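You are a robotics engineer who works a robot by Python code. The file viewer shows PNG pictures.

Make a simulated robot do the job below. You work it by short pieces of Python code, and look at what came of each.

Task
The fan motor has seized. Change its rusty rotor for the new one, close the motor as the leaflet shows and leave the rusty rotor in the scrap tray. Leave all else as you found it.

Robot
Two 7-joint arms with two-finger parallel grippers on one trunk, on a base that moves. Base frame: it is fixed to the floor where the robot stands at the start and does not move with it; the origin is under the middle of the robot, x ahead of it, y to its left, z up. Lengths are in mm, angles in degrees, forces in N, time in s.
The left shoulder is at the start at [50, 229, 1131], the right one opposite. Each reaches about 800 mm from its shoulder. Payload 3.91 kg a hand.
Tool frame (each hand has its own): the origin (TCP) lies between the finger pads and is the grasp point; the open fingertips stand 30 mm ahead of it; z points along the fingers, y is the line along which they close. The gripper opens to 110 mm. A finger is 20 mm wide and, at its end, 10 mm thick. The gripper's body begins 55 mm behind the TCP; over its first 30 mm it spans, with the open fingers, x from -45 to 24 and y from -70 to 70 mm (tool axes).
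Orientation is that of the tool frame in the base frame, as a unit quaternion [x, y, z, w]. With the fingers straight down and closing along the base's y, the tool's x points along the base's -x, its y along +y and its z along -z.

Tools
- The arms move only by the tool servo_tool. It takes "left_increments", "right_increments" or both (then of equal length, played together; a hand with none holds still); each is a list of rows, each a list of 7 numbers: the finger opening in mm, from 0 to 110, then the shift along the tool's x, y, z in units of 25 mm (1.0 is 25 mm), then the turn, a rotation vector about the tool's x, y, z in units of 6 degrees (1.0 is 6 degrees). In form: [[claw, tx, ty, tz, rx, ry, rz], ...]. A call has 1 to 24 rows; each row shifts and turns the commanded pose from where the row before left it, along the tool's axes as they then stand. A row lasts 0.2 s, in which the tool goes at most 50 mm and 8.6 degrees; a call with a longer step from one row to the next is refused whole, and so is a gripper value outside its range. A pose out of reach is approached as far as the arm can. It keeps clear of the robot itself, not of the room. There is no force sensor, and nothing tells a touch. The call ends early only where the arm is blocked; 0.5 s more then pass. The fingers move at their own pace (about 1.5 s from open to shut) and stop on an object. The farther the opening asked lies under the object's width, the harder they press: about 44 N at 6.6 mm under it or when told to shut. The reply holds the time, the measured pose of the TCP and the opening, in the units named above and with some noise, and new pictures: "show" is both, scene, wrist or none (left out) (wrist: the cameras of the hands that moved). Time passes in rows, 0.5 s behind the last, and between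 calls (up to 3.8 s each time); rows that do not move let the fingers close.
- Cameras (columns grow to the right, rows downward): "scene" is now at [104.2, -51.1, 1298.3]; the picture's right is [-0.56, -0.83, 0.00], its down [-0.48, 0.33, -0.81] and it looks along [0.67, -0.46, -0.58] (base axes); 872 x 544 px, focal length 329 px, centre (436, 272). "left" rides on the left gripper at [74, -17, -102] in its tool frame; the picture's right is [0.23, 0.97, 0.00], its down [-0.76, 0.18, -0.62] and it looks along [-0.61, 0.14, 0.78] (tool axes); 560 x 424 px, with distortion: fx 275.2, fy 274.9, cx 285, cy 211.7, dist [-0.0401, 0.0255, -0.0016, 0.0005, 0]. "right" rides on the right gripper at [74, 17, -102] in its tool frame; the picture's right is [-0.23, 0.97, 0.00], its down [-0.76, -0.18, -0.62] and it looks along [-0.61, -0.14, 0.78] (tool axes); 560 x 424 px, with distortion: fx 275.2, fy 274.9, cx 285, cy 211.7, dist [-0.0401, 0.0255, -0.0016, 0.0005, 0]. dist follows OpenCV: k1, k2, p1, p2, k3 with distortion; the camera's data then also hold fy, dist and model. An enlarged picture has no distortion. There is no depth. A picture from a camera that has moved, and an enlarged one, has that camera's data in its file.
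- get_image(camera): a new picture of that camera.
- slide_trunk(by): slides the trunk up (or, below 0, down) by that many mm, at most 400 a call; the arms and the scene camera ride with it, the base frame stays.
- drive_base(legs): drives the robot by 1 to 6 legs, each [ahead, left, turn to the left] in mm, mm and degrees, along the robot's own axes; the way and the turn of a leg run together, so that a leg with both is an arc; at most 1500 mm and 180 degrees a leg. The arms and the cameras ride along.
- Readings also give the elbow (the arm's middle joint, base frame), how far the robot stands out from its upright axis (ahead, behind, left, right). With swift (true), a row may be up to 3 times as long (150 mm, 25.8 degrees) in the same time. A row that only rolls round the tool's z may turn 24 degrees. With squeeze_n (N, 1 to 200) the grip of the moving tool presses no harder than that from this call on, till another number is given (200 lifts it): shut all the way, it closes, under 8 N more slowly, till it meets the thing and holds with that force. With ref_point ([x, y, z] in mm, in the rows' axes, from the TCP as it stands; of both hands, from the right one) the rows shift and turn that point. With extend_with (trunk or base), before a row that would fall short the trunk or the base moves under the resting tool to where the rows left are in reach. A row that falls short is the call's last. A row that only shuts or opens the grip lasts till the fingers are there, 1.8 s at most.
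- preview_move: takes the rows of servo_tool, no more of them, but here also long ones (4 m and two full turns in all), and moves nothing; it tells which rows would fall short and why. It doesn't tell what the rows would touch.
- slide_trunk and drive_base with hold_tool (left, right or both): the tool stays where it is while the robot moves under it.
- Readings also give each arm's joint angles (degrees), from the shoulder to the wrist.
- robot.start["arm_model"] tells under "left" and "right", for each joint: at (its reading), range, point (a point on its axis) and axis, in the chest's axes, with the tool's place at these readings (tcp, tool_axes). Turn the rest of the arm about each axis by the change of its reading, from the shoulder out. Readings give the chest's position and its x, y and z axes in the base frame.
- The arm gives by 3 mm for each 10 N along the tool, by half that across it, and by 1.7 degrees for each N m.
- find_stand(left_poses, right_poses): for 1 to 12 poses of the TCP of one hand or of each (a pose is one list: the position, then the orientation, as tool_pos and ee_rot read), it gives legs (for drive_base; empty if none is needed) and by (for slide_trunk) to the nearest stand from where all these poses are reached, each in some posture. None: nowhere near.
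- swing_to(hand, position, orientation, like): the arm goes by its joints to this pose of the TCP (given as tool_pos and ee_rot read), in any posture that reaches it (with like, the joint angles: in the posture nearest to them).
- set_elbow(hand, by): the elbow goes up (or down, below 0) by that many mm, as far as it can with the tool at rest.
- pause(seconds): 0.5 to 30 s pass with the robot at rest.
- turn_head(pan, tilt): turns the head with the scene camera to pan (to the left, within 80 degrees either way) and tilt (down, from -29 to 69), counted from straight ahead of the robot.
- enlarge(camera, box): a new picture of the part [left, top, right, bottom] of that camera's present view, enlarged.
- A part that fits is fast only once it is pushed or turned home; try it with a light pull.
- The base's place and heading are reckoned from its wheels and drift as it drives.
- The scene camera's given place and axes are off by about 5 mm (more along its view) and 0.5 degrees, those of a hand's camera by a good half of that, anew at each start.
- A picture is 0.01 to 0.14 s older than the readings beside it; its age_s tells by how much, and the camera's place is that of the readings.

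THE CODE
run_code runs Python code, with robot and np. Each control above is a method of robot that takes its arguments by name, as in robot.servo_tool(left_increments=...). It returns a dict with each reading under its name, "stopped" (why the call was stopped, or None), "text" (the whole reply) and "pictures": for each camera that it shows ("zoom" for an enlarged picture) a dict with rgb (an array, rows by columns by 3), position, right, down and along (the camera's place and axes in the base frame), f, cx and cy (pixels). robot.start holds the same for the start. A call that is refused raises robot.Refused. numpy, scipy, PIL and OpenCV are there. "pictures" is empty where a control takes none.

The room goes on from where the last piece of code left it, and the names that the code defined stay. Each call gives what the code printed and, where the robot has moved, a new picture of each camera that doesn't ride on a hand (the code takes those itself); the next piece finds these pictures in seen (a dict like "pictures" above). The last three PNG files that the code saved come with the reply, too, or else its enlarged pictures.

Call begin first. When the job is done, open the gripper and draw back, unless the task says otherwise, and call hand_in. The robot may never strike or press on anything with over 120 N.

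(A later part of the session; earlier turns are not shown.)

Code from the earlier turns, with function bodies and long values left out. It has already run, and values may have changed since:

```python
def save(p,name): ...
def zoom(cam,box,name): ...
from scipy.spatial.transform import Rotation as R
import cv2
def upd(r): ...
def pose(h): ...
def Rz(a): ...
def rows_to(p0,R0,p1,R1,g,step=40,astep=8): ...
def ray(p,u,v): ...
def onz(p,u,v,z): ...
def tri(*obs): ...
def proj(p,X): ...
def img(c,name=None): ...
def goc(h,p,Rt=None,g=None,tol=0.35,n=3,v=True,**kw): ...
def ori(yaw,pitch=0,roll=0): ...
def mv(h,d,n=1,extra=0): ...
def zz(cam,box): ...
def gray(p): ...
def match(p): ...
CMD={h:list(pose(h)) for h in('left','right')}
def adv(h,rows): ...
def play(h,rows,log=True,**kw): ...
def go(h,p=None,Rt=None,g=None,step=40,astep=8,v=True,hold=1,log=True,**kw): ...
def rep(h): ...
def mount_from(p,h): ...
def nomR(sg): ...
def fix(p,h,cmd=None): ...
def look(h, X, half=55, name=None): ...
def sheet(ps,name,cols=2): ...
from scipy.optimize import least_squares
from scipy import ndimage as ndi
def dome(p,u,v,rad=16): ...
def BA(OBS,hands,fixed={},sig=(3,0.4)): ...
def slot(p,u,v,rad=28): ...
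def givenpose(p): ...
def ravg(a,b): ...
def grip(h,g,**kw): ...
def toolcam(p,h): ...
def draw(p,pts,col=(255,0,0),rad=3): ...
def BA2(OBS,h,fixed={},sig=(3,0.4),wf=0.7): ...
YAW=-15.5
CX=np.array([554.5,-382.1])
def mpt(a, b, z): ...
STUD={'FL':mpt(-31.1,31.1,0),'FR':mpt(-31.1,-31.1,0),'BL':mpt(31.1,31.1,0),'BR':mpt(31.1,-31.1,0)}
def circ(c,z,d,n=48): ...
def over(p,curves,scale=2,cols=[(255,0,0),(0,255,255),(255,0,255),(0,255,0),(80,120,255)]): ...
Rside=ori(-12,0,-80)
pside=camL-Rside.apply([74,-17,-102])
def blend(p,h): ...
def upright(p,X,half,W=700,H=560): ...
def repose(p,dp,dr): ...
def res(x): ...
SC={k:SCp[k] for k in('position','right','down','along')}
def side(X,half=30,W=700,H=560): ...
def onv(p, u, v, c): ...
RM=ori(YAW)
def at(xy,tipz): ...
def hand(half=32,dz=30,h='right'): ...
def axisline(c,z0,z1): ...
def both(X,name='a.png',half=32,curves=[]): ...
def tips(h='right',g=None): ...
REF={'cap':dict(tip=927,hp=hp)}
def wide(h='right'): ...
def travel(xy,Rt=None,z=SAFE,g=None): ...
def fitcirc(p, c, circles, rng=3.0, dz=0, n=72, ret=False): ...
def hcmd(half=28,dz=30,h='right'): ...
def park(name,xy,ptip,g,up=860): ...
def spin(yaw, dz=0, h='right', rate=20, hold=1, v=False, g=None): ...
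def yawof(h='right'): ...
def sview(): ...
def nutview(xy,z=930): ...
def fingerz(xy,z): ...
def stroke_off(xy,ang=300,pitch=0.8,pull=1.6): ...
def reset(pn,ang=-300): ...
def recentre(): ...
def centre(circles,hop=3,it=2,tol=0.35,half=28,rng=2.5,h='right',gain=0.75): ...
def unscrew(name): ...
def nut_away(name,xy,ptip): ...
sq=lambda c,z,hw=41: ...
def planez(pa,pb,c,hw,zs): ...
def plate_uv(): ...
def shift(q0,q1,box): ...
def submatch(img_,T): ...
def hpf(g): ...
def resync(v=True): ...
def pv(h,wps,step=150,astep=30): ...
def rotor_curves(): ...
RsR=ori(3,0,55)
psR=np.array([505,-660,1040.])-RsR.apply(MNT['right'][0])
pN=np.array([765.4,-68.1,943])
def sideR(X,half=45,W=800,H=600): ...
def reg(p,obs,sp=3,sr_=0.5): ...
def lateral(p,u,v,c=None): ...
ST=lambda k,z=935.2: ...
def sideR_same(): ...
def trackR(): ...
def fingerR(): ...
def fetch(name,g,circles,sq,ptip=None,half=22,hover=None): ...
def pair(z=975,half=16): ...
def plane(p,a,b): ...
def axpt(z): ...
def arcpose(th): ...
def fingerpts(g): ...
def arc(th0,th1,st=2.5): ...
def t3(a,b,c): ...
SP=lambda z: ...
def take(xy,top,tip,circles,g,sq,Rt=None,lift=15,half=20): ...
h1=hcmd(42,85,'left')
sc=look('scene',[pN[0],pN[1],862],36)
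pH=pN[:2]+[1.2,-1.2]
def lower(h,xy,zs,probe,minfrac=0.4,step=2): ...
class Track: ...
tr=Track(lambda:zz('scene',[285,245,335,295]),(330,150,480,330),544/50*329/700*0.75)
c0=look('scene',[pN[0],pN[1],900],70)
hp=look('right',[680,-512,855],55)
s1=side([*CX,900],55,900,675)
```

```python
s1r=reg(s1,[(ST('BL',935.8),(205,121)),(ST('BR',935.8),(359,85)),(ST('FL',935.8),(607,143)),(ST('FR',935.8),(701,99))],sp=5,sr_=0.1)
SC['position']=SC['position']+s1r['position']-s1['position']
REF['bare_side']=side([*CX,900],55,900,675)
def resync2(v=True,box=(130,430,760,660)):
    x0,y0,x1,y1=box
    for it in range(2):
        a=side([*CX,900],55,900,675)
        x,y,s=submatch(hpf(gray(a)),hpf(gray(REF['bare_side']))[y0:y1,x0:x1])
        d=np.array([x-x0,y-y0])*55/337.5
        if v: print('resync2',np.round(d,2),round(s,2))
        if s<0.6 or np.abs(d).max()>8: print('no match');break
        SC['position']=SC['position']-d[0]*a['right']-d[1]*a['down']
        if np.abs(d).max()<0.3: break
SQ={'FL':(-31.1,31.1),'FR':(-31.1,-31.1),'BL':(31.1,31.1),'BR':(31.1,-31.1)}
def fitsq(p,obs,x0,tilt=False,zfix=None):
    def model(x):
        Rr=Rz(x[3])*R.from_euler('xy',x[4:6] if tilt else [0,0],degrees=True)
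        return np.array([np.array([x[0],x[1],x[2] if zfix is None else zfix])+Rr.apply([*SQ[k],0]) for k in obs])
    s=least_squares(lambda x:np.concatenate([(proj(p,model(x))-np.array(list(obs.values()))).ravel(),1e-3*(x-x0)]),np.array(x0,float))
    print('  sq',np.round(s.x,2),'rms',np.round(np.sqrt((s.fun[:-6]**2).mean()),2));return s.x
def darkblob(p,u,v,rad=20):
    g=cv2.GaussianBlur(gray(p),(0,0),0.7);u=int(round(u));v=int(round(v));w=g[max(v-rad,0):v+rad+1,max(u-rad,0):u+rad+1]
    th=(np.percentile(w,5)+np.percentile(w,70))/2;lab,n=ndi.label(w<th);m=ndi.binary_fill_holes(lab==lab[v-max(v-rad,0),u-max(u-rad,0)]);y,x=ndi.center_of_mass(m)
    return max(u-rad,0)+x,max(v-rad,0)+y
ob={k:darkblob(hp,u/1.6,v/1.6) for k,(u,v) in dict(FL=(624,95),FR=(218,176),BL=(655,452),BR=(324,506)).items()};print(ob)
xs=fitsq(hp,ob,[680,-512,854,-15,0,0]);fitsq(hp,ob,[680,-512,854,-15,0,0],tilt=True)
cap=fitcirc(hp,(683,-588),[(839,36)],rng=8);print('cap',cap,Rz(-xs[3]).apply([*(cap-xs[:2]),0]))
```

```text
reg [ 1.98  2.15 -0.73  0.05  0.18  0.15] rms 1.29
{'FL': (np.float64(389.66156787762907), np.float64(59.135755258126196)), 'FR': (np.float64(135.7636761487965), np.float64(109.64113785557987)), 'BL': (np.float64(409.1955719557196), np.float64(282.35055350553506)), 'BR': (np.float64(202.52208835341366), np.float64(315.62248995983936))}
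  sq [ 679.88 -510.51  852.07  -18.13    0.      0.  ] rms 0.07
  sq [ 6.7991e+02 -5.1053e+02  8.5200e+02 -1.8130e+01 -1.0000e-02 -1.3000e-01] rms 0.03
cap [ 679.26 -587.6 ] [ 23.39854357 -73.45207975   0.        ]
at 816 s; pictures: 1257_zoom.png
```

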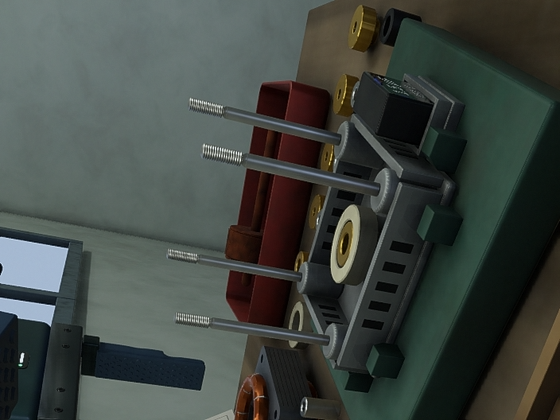

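```python
RS=ori(xs[3])
go('right',at(xs[:2],862),RS,g=86,step=8,hold=2)
def holes_tool(h='right',z=None,half=55,guess=None):
    hp=look('right',guess[:3],half)
    pts=[np.array(guess[:3])+Rz(guess[3]).apply([*SQ[k],0]) for k in SQ]
    ob={k:darkblob(hp,*uv) for k,uv in zip(SQ,proj(hp,pts))}
    return fitsq(hp,ob,list(guess[:4])+[0,0],tilt=True),hp
xs,hp=holes_tool(guess=xs)
go('right',at(xs[:2],xs[2]-15.5),ori(xs[3]),step=5,hold=2)
xs,hp=holes_tool(guess=xs);print(xs[:3]-CMD['right'][0])
sheet([over(hp,[tips()],1.4),look('scene',[680,-520,850],60)],'a.png')
```

```text
right cmd [ 679.9 -510.5  892. ] [  0.    0.  -18.1] meas-cmd [1.5 1.8 1.5] [-0.  -0.1  0.1] gap 85.8 t 816.9
  sq [ 6.8041e+02 -5.1136e+02  8.5293e+02 -1.8130e+01  1.0000e-02 -2.0000e-01] rms 0.03
right cmd [ 680.4 -511.4  867.4] [  0.    0.  -18.1] meas-cmd [2.3 2.7 0.3] [-0.  -0.1  0.1] gap 85.8 t 818.4
  sq [ 6.7981e+02 -5.1213e+02  8.5329e+02 -1.8150e+01  2.0000e-02 -2.0000e-01] rms 0.02
[ -0.60089753  -0.77017092 -14.1375491 ]
at 818 s; pictures: scene, a.png
```

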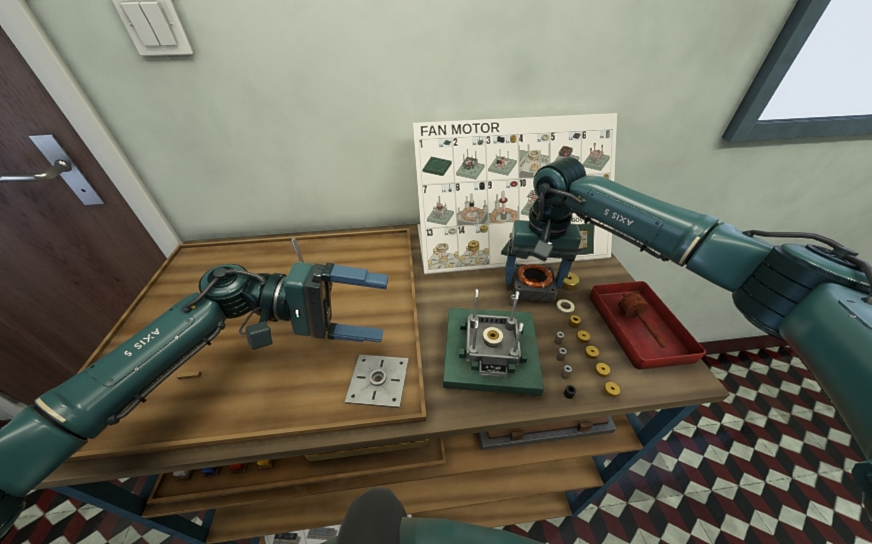

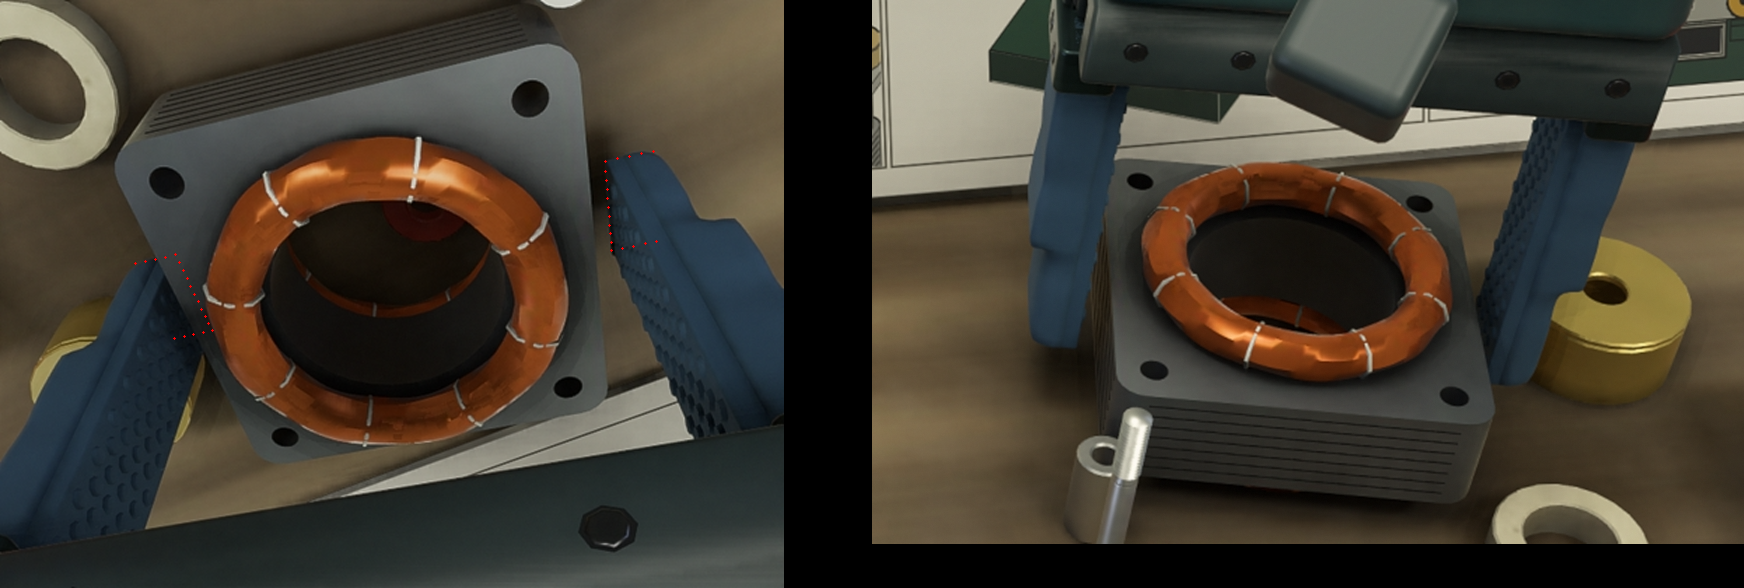

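```python
p=CMD['right'][0]+[-0.4,-0.5,0]
go('right',p+[0,0,3],hold=0,v=False);go('right',p,hold=1,v=False)
grip('right',0,squeeze_n=45);rep('right')
go('right',p+[0,0,30],step=3,hold=2)
xs2,hp=holes_tool(guess=[*p[:2],p[2]+30-14.2,xs[3]]);print(xs2[:3]-CMD['right'][0])
sheet([hp,side([670,-490,860],65,760,560)],'a.png')
```

```text
right cmd [ 680.  -511.9  867.4] [  0.    0.  -18.1] meas-cmd [0.8 2.8 1.1] [-0.  -0.1  0.1] gap 77.5 t 820.4
right cmd [ 680.  -511.9  897.4] [  0.    0.  -18.1] meas-cmd [ 2.3  2.3 -0.3] [ 0.1 -0.1  0.1] gap 77.5 t 822.9
  sq [ 6.7954e+02 -5.1179e+02  8.8321e+02 -1.8050e+01 -5.0000e-02 -2.1000e-01] rms 0.04
[ -0.473487     0.0757654  -14.21663976]
at 823 s; pictures: scene, a.png
```

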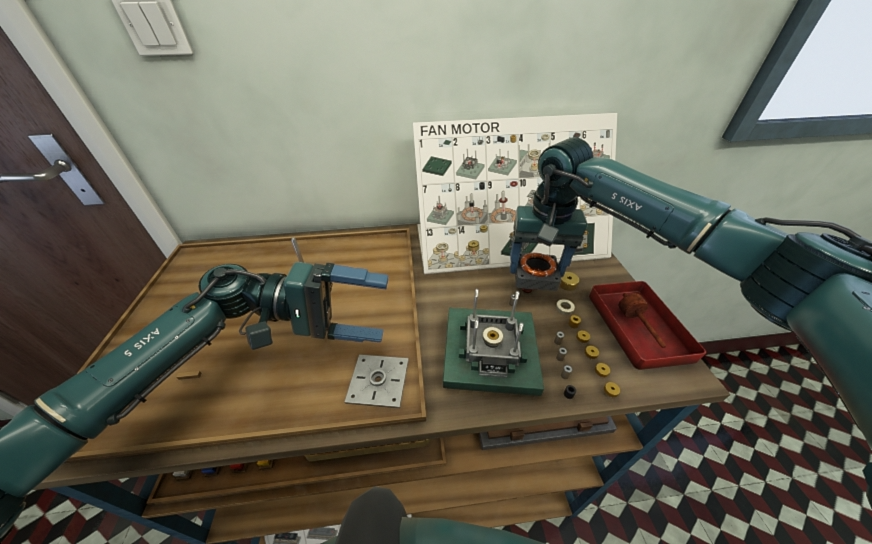

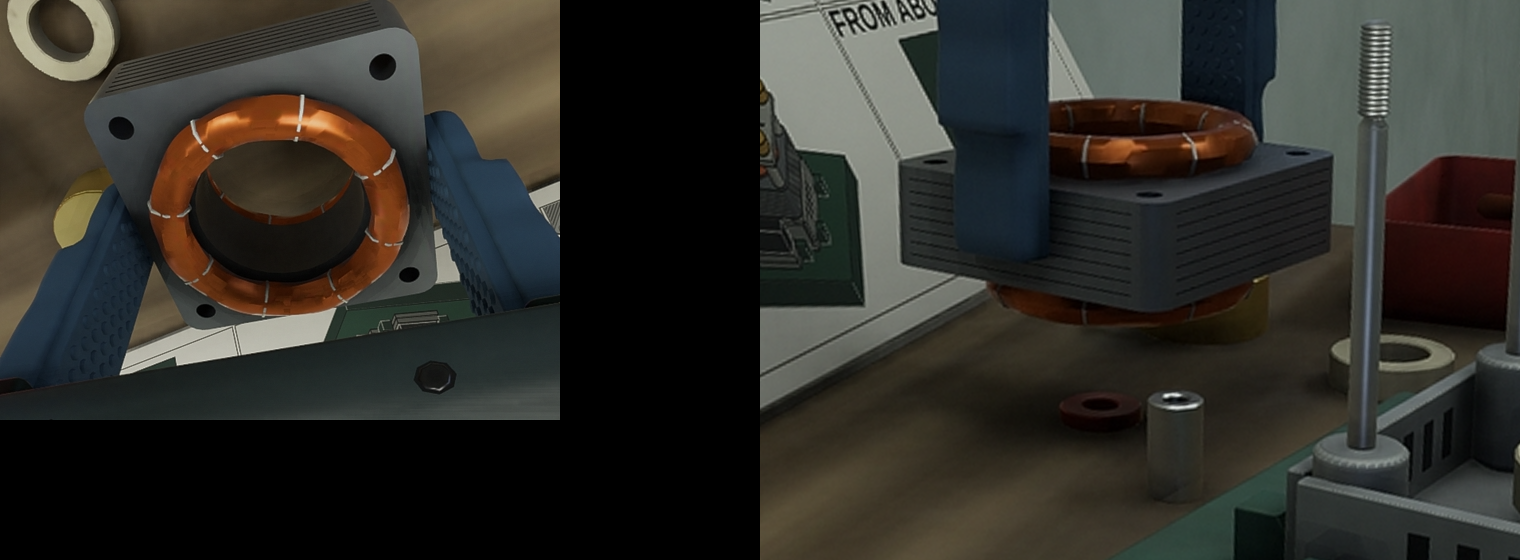

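```python
go('right',[p[0],p[1],1015],step=15,hold=0,v=False)
cS=CX+[-0.5,-1.5]
go('right',[*cS,1015],RM,step=18,hold=2)
hf=look('right',mpt(-31,0,925),48)
resync2()
sheet([over(hf,[circ(STUD['FL'],869,14),circ(STUD['FR'],869,14),circ(STUD['FL'],935,5),circ(STUD['FR'],935,5)],1.8),side([*CX,950],55,900,675)],'a.png')
```

```text
right cmd [ 554.  -383.6 1015. ] [  0.    0.  -15.5] meas-cmd [ 2.3 -0.2 -1.1] [ 0.   0.1 -0.2] gap 77.5 t 827.4
resync2 [0.37 0.04] 0.92
resync2 [-0.    0.02] 0.92
at 827 s; pictures: scene
```

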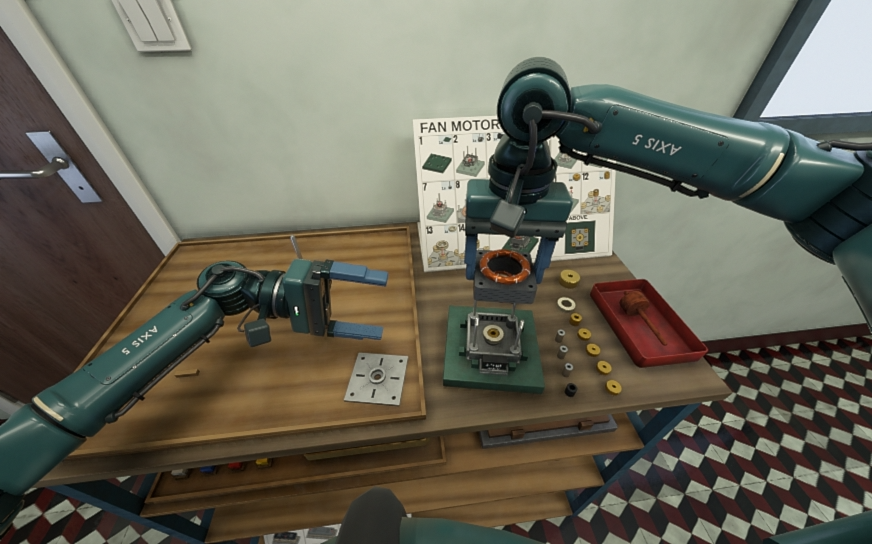

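View /workdir/runs/start0/a.png

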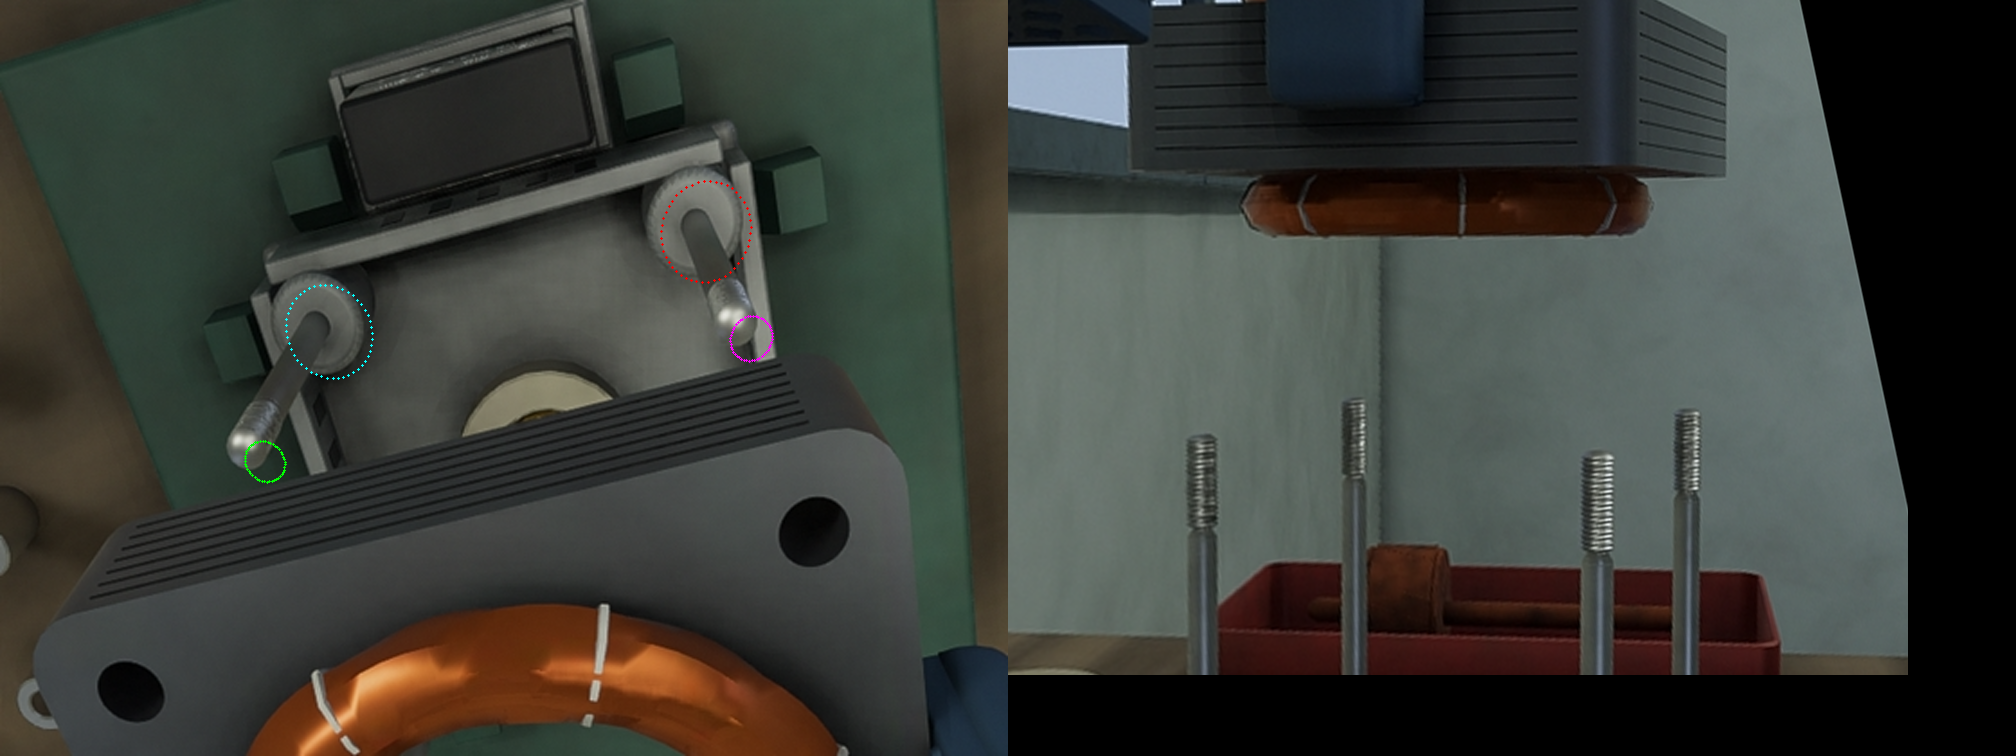

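```python
def fitmotor(p,obs,x0=None):
    x0=np.array([*CX,0,YAW]) if x0 is None else np.array(x0)
    f=lambda x:np.concatenate([(proj(p,[np.array([x[0],x[1],x[2]+z])+Rz(x[3]).apply([*SQ[k],0]) for k,z,uv in obs])-np.array([o[2] for o in obs])).ravel(),[(x[2])/1.5]])
    s=least_squares(f,x0);print('  motor',np.round(s.x,2),'rms',np.round(np.sqrt((s.fun[:-1]**2).mean()),2));return s.x
k=1/1.8
xm=fitmotor(hf,[('FL',934.3,(736*k,323*k)),('FR',934.3,(250*k,447*k)),('FL',869,(695*k,222*k)),('FR',869,(317*k,324*k))])
bFL=fitcirc(hf,STUD['FL'][:2]+[-1,-2],[(869.5,14.5)],rng=2);bFR=fitcirc(hf,STUD['FR'][:2]+[-1,-2],[(869.5,14.5)],rng=2)
def from_front(a,b):
    d=a-b;yw=np.degrees(np.arctan2(d[1],d[0]))-90;return np.array([*((a+b)/2+Rz(yw).apply([31.1,0,0])[:2]),np.linalg.norm(d),yw])
print(from_front(bFL,bFR))
pc=CMD['right'][0]
xs3,hp=holes_tool(guess=[*pc[:2],pc[2]-14.2,YAW]);print(xs3[:3]-pc)
```

```text
motor [ 5.5245e+02 -3.8294e+02 -1.8000e-01 -1.5430e+01] rms 0.36
[ 552.67072638 -382.74839815   62.13629319  -15.28674459]
  sq [ 5.53530e+02 -3.83560e+02  1.00078e+03 -1.54000e+01 -2.00000e-02
 -2.30000e-01] rms 0.02
[ -0.47228987   0.04242612 -14.21824272]
at 827 s; pictures: 1279_zoom.png
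```

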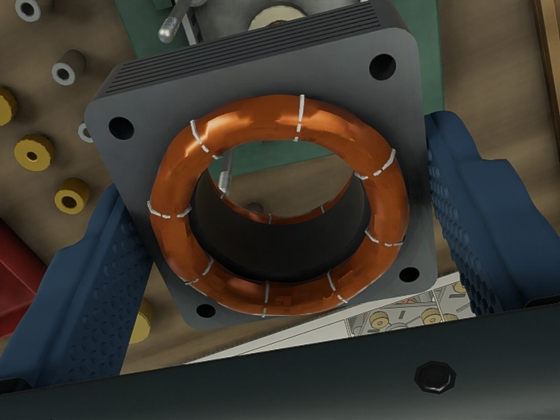

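```python
cS=cS+[-1.0,0.7]
def stator_err():
    pc=CMD['right'][0];hf=look('right',mpt(-36,0,900),44)
    a=fitcirc(hf,pc[:2]+Rz(YAW).apply([-31.5,31.1,0])[:2],[(869.5,14.5)],rng=2.2);b=fitcirc(hf,pc[:2]+Rz(YAW).apply([-31.5,-31.1,0])[:2],[(869.5,14.5)],rng=2.2)
    m=from_front(a,b);e=m[:2]-(pc[:2]+[-0.47,0.04]);print('motor-stator',np.round(e,2),'dist',round(m[2],2),'yaw',round(m[3],2))
    return e,over(hf,[circ(a,869.5,14.5),circ(b,869.5,14.5)],1.5)
go('right',[*cS,978],RM,step=6,hold=2)
e,im=stator_err();resync2()
s1=side([*CX,935],50,900,630)
sheet([im,s1],'a.png')
```

```text
right cmd [ 553.  -382.9  978. ] [  0.    0.  -15.5] meas-cmd [-0.4  0.6  1.6] [ 0.  -0.  -0.2] gap 77.5 t 829.9
motor-stator [ 1.68 -0.25] dist 61.73 yaw -15.39
resync2 [-0.02 -0.01] 0.9
at 830 s; pictures: scene, a.png
```

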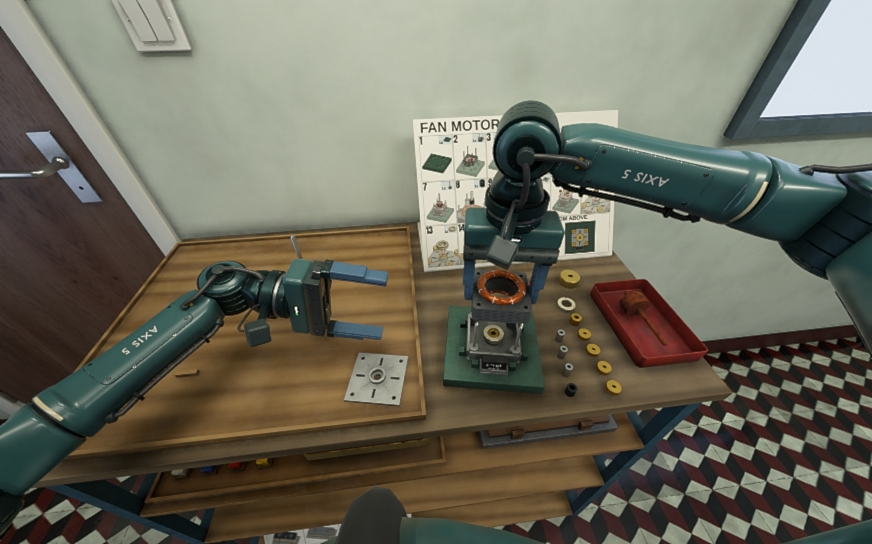

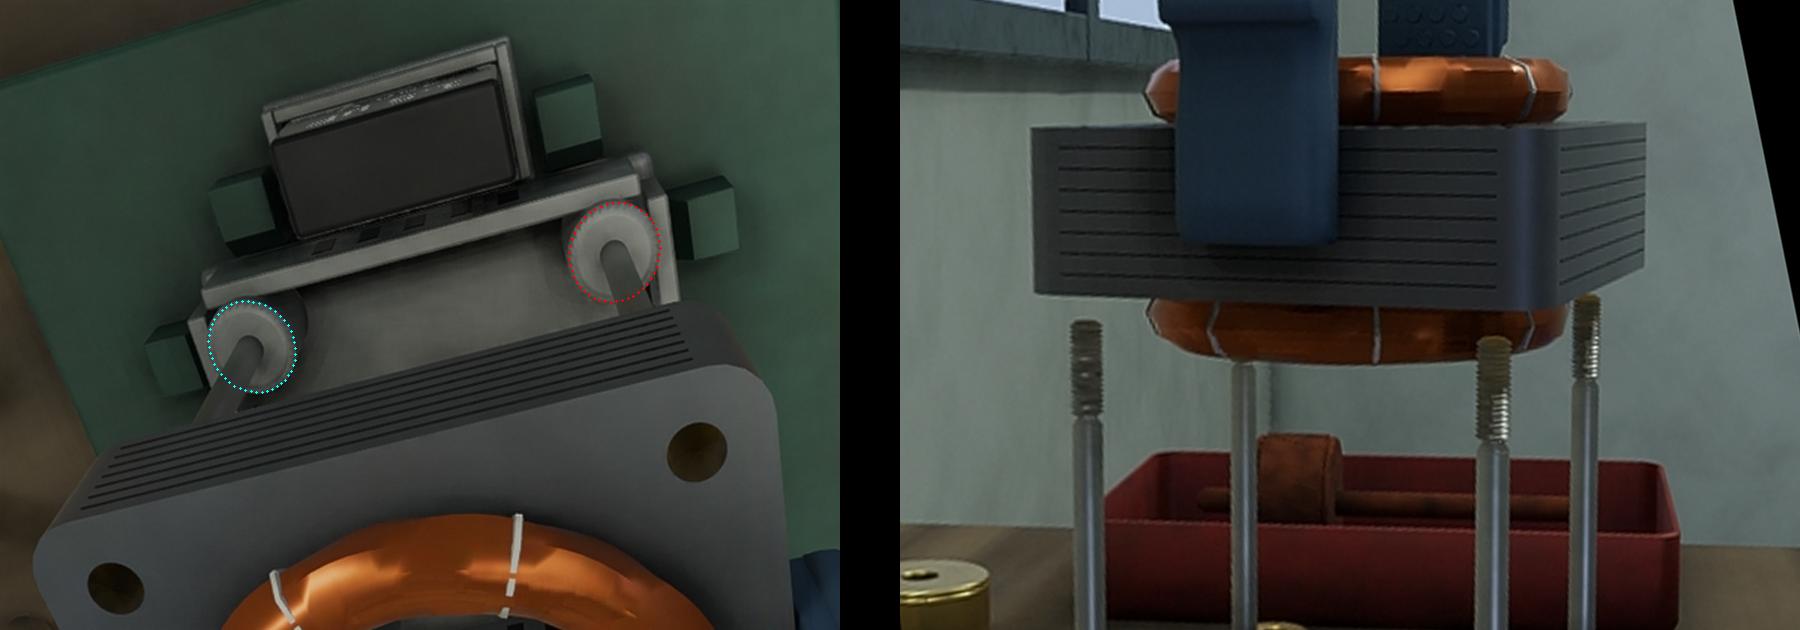

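```python
s_ref=s1
def side_err():
    a=side([*CX,935],50,900,630);g=hpf(gray(a));g0=hpf(gray(s_ref))
    x1,y1,c1=submatch(g[60:630,60:320],g0[135:285,110:260]);x1+=60-110;y1+=60-135
    x2,y2,c2=submatch(g[60:630,560:800],g0[135:280,600:770]);x2+=560-600;y2+=60-135
    x3,y3,c3=submatch(g[440:630,120:260],g0[470:610,160:225]);x3+=120-160;y3+=440-470
    x4,y4,c4=submatch(g[440:630,540:660],g0[470:610,565:625]);x4+=540-565;y4+=440-470
    dx=1.0+((x1+x2)/2-(x3+x4)/2)/6.6;dz=-((y1+y2)/2)/6.6
    return dx,dz,np.round([c1,c2,c3,c4],2),a
for it in range(4):
    dx,dz,cs,a=side_err();e,im=stator_err();print('side: stator is',round(dx,2),'toward -x; dz',round(dz,1),cs)
    ex=0.7*dx+0.3*e[0];ey=e[1]+0.15
    if abs(ex)<0.4 and abs(ey)<0.4: break
    cS=cS+0.6*np.array([ex,ey])
    go('right',[*cS,980.5],hold=0,v=False);go('right',[*cS,977.5],hold=2,v=False)
sheet([im,a],'a.png')
```

```text
motor-stator [ 1.63 -0.33] dist 61.96 yaw -15.33
side: stator is 1.0 toward -x; dz 0.0 [1. 1. 1. 1.]
motor-stator [-0.05  0.11] dist 61.9 yaw -15.35
side: stator is -0.62 toward -x; dz -0.3 [0.97 0.96 0.99 0.98]
motor-stator [-0.01 -0.67] dist 61.95 yaw -15.28
side: stator is -0.85 toward -x; dz -0.8 [0.97 0.94 0.99 0.99]
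motor-stator [ 1.1  -0.49] dist 61.7 yaw -15.28
side: stator is 0.43 toward -x; dz -0.4 [0.97 0.98 0.99 0.98]
at 835 s; pictures: scene, a.png
```

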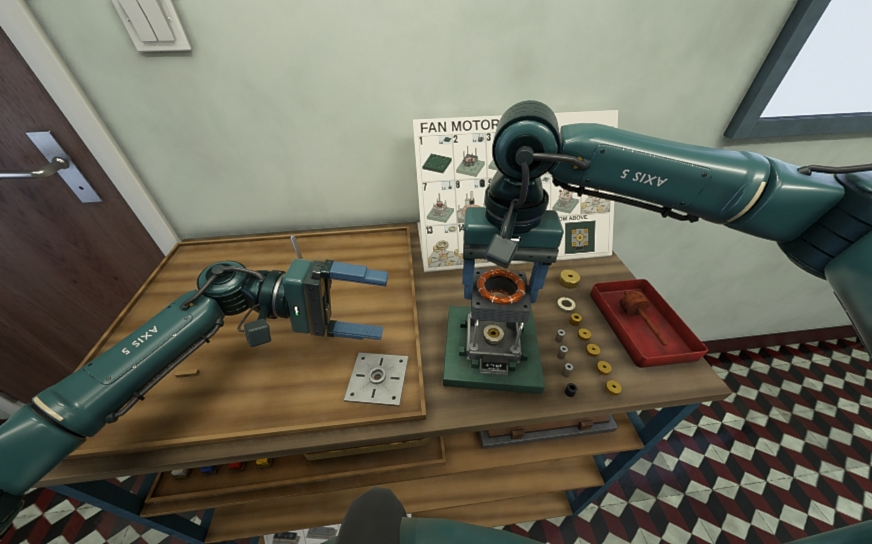

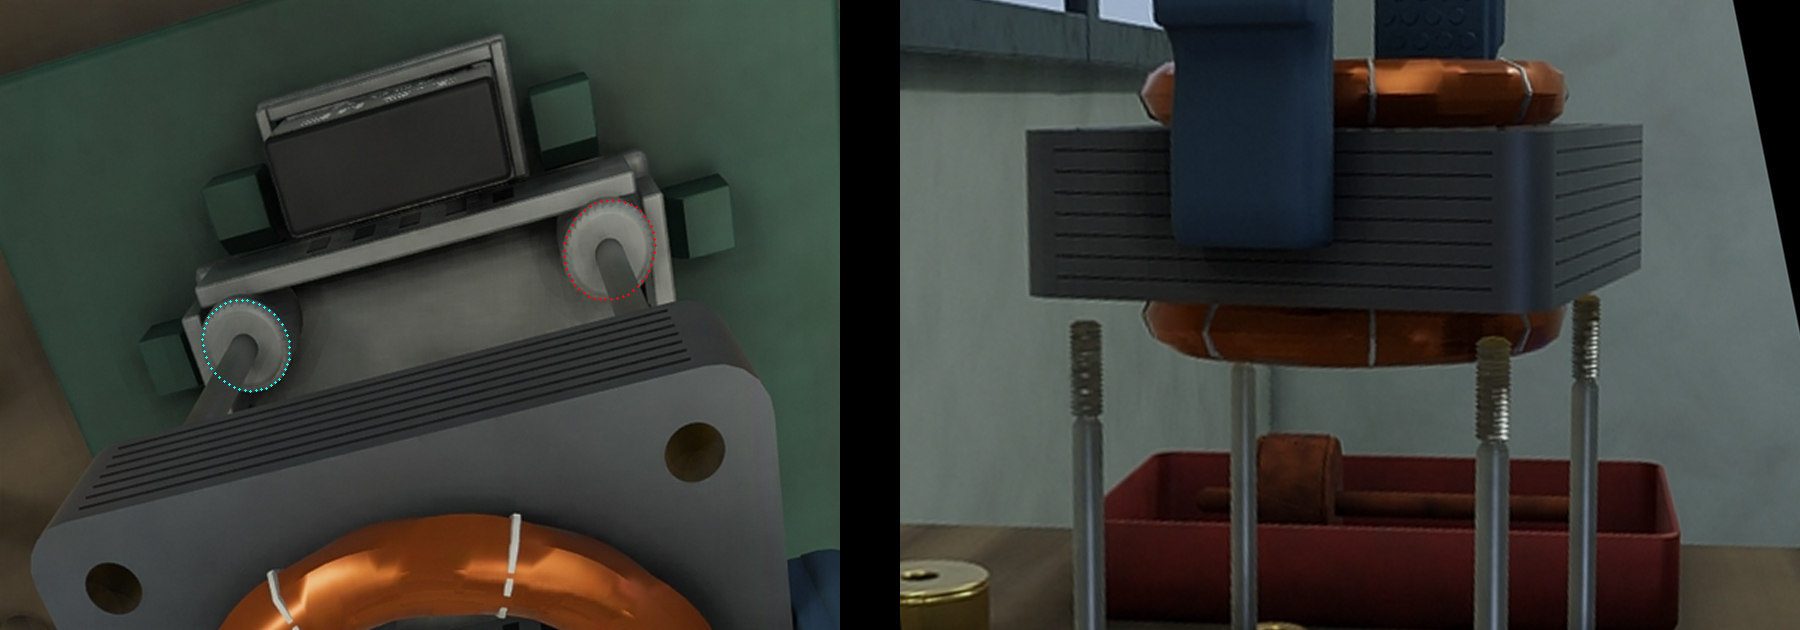

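```python
def probe():
    dx,dz,cs,a=side_err();probe.a=a;print('    dx',round(dx,2),end='');return dz
ok=lower('right',cS,(975,972.5,970,967,964),probe,step=2.6)
print(ok);save(probe.a,'a.png')
```

```text
dx -0.76    dx -0.27  z 975 sank 2.5 of 2.5 [1.3 1.9 0.8]
    dx -0.51  z 972.5 sank 2.5 of 2.5 [1.1 1.7 1.3]
    dx 0.17  z 970 sank -0.5 of 2.5 [0.4 0.7 1.9]
False
at 837 s; pictures: scene, a.png
```

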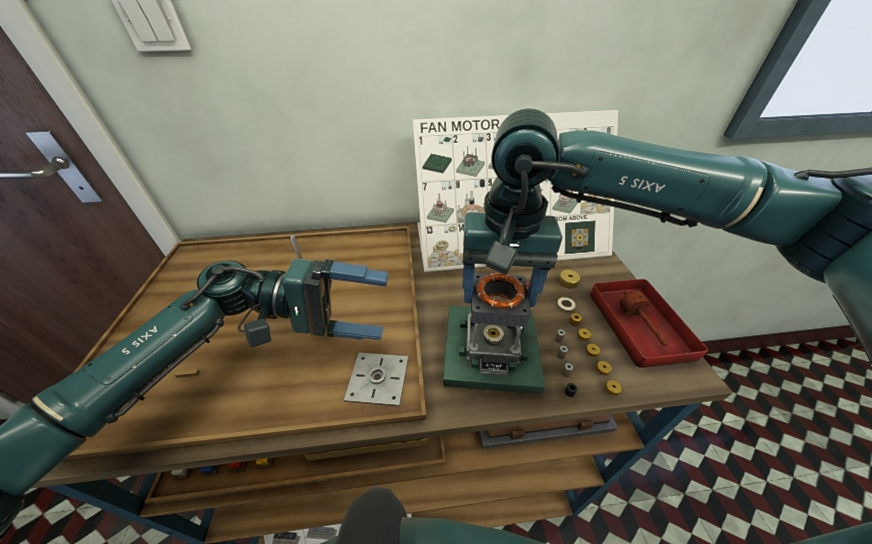

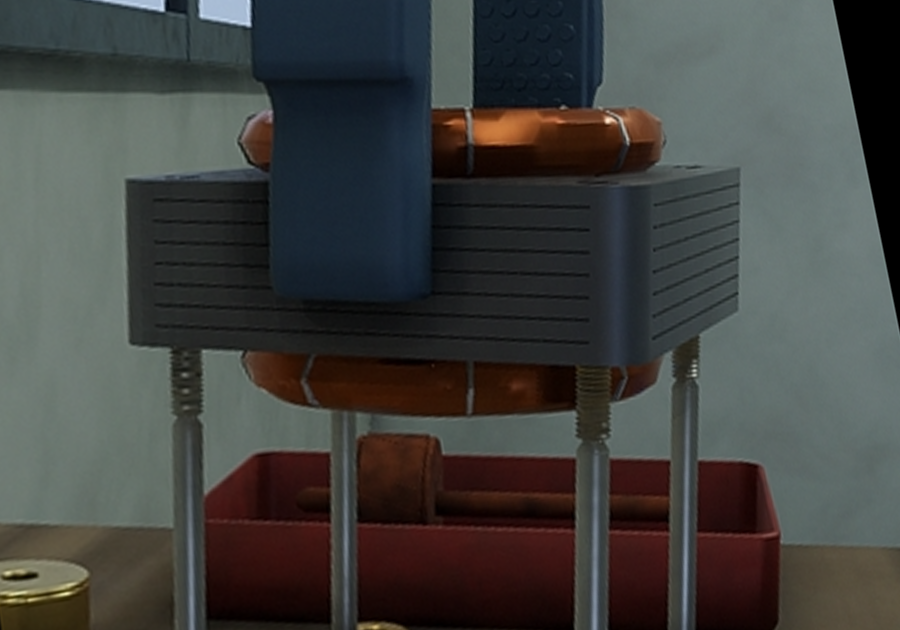

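```python
import inspect
a=side([*CX,925],62,900,700);hf=look('right',mpt(-10,0,915),60)
sheet([a,hf],'a.png');rep('right')
```

```text
right cmd [ 553.5 -383.4  970. ] [  0.    0.  -15.5] meas-cmd [0.4 0.7 1.9] [ 0.  -0.  -0.2] gap 77.5 t 836.5
at 837 s; pictures: a.png
```

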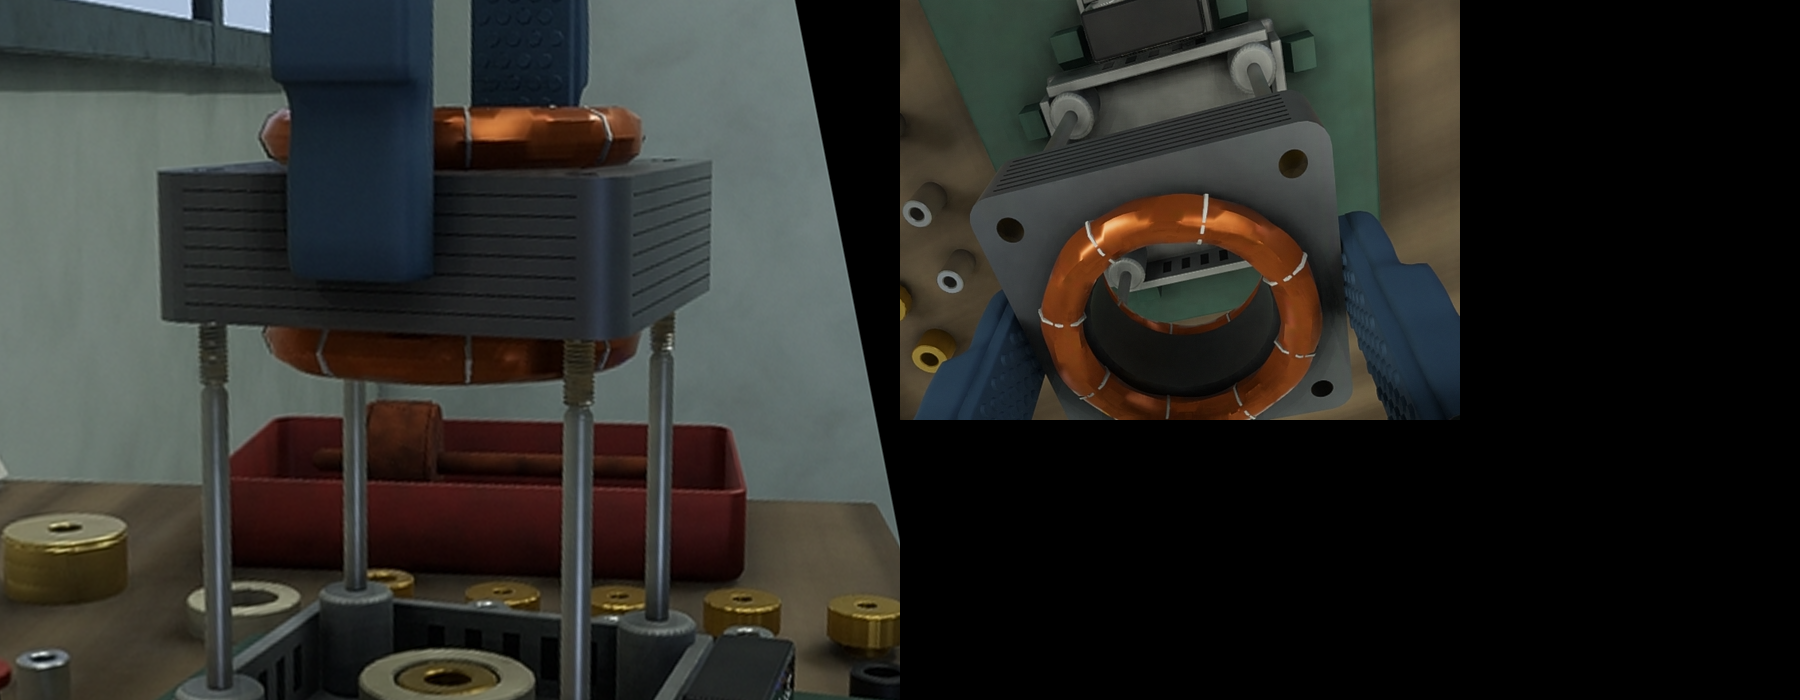

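```python
def stz():
    # stator's real height by the finger + coil template, from the side
    z=CMD['right'][0][2]-24
    a=side([*CX,z],30,1000,400)
    return a
t0=stz();g0=hpf(gray(t0))
def probe2():
    a=stz();x,y,c=submatch(hpf(gray(a)),g0[110:290,190:800])
    probe2.a=a
    d=-(y-110)*60/400
    print('   dx',round((x-190)*.15,1),'lag',round(d,1),'c',round(c,2),end='')
    return CMD['right'][0][2]+d
xy=CMD['right'][0][:2].copy()
ok=lower('right',xy,[967,964,960,956],probe2,step=3)
print(ok)
a=side([*CX,915],62,900,700)
sheet([a,t0],'a.png')
```

```text
dx 0.0 lag 0.0 c 0.99   dx -0.5 lag -0.6 c 0.74  z 967 sank 3.6 of 3.0 [0.1 0.1 0.2]
   dx -0.8 lag -0.2 c 0.59  z 964 sank 2.5 of 3 [0.7 0.7 2.2]
   dx -0.1 lag -0.8 c 0.41  z 960 sank 4.7 of 4 [0.4 1.9 1.6]
   dx -0.6 lag -2.4 c 0.31  z 956 sank 5.5 of 4 [1.2 1.6 1.3]
True
at 839 s; pictures: scene, a.png
```

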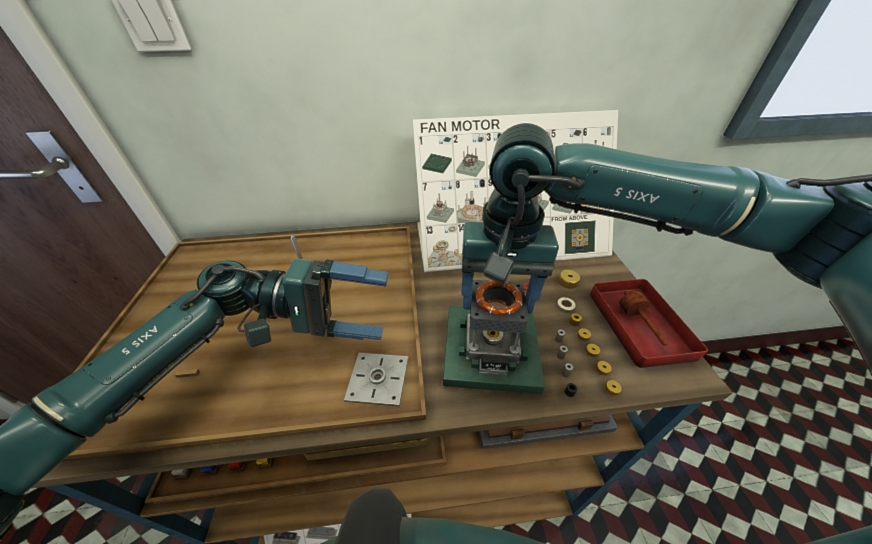

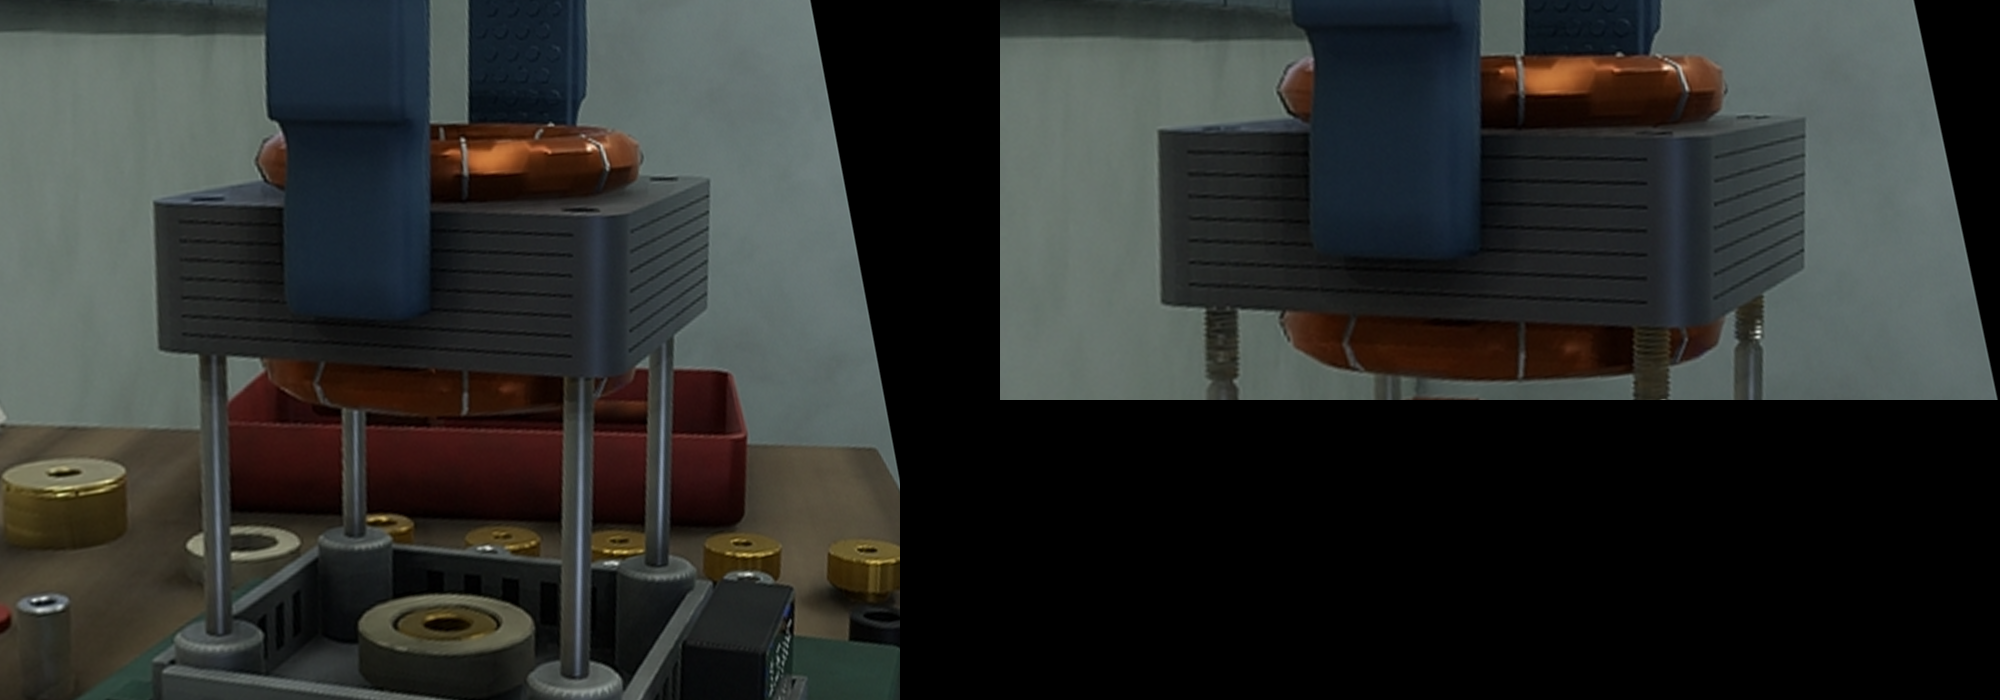

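```python
def slide_down(zs,getimg,box,scale,h='right',maxlag=2.0):
    xy=CMD[h][0][:2].copy();prev=hpf(gray(getimg()));tot=0
    for z in zs:
        go(h,[xy[0],xy[1],z],step=3,hold=1,v=False)
        a=getimg();g=hpf(gray(a));x,y,c=submatch(g,prev[box[1]:box[3],box[0]:box[2]]);prev=g
        lag=-(y-box[1])*scale;e=pose(h)[0]-CMD[h][0]
        print(' z',z,'dx',round((x-box[0])*scale,1),'lag',round(lag,1),'c',round(c,2),np.round(e,1))
        if lag>maxlag or e[2]>3.5: return False
    return True
ok=slide_down([951,946,941,936,931,926,921,916,912],stz,(190,110,800,290),0.15)
a=side([*CX,900],55,900,700)
sheet([a,look('right',mpt(-10,0,890),50)],'a.png');print(ok)
```

```text
z 951 dx -0.1 lag -1.0 c 0.63 [1.  1.3 1.8]
 z 946 dx -0.8 lag -1.2 c 0.44 [1.3 2.6 0.5]
 z 941 dx 0.1 lag -1.5 c 0.54 [0.8 0.7 0.4]
 z 936 dx 0.1 lag 0.3 c 0.8 [1.  1.  1.3]
 z 931 dx -0.3 lag -0.6 c 0.55 [0.3 1.6 1.5]
 z 926 dx -0.3 lag -0.7 c 0.56 [1.3 2.7 1. ]
 z 921 dx -0.0 lag -0.6 c 0.78 [0.3 1.6 0.2]
 z 916 dx 0.2 lag -0.4 c 0.71 [1.  1.4 1. ]
 z 912 dx -0.2 lag -0.2 c 0.84 [0.  1.  0.1]
True
at 846 s; pictures: scene, a.png
```

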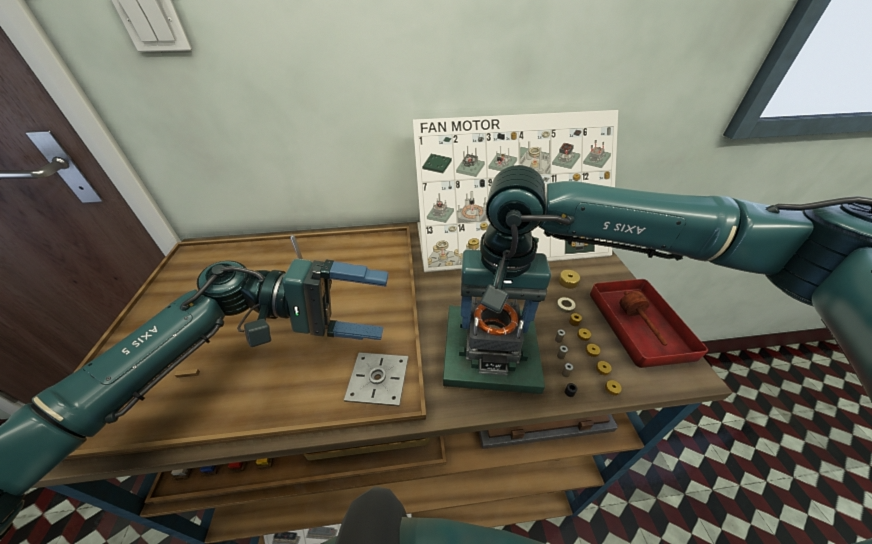

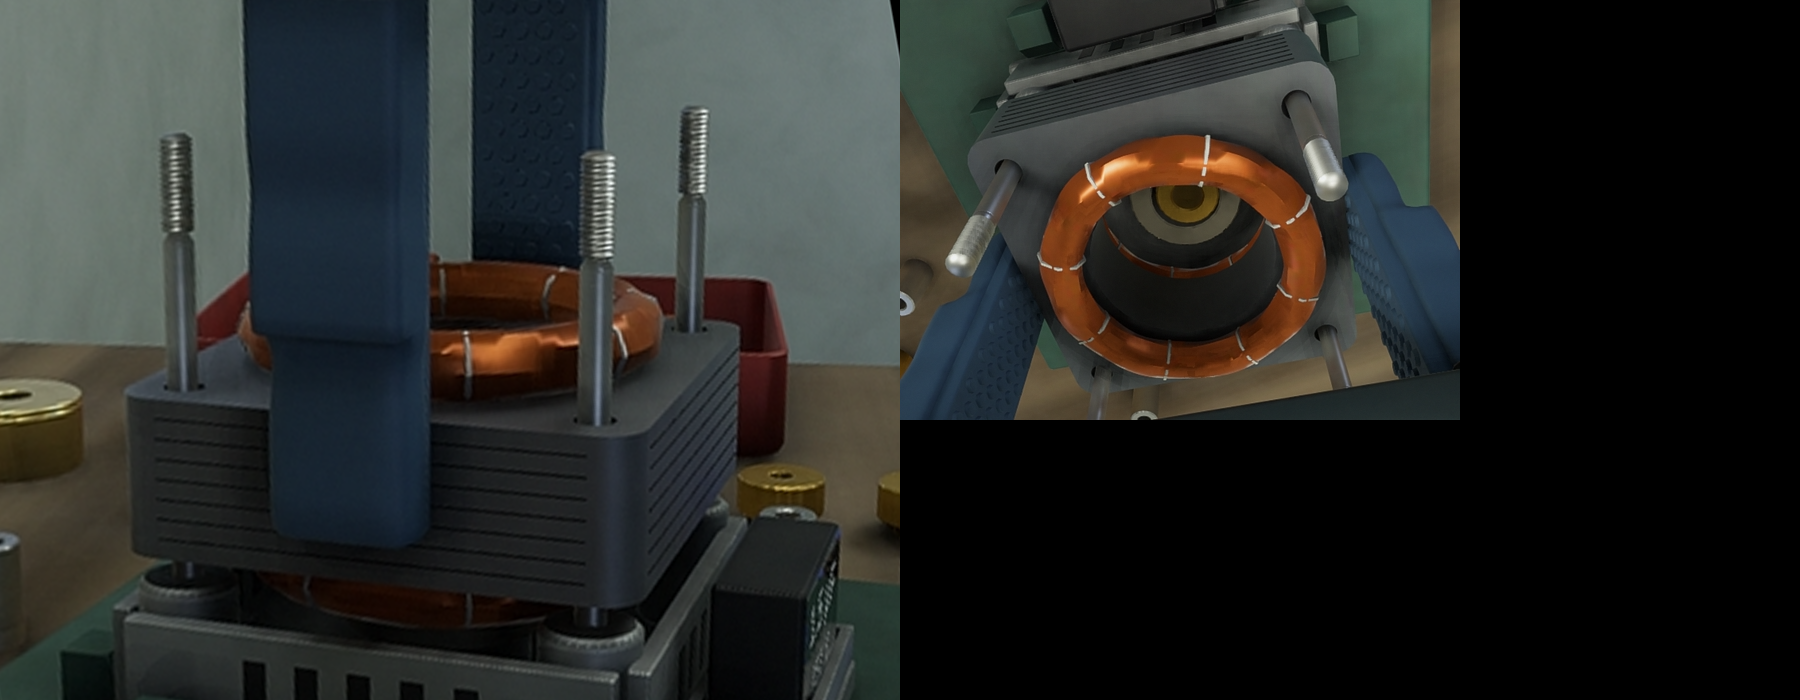

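```python
ok=slide_down([909.5,907.5,906.8],stz,(190,110,800,290),0.15,maxlag=1.0)
a1=sview()
grip('right',90);rep('right')
go('right',CMD['right'][0]+[0,0,15],step=4,v=False)
a2=sview()
sheet([a1,a2,REF['open_side']],'a.png',2)
```

```text
z 909.5 dx -0.1 lag -0.2 c 0.9 [1.  1.5 2.1]
 z 907.5 dx -0.1 lag -0.4 c 0.9 [2.  0.6 0.9]
 z 906.8 dx 0.3 lag 0.5 c 0.7 [-0.1  1.3  2.9]
right cmd [ 553.5 -383.4  906.8] [  0.    0.  -15.5] meas-cmd [0.1 1.2 3.1] [ 0.1 -0.  -0.2] gap 89.6 t 848.2
at 849 s; pictures: scene, a.png
```

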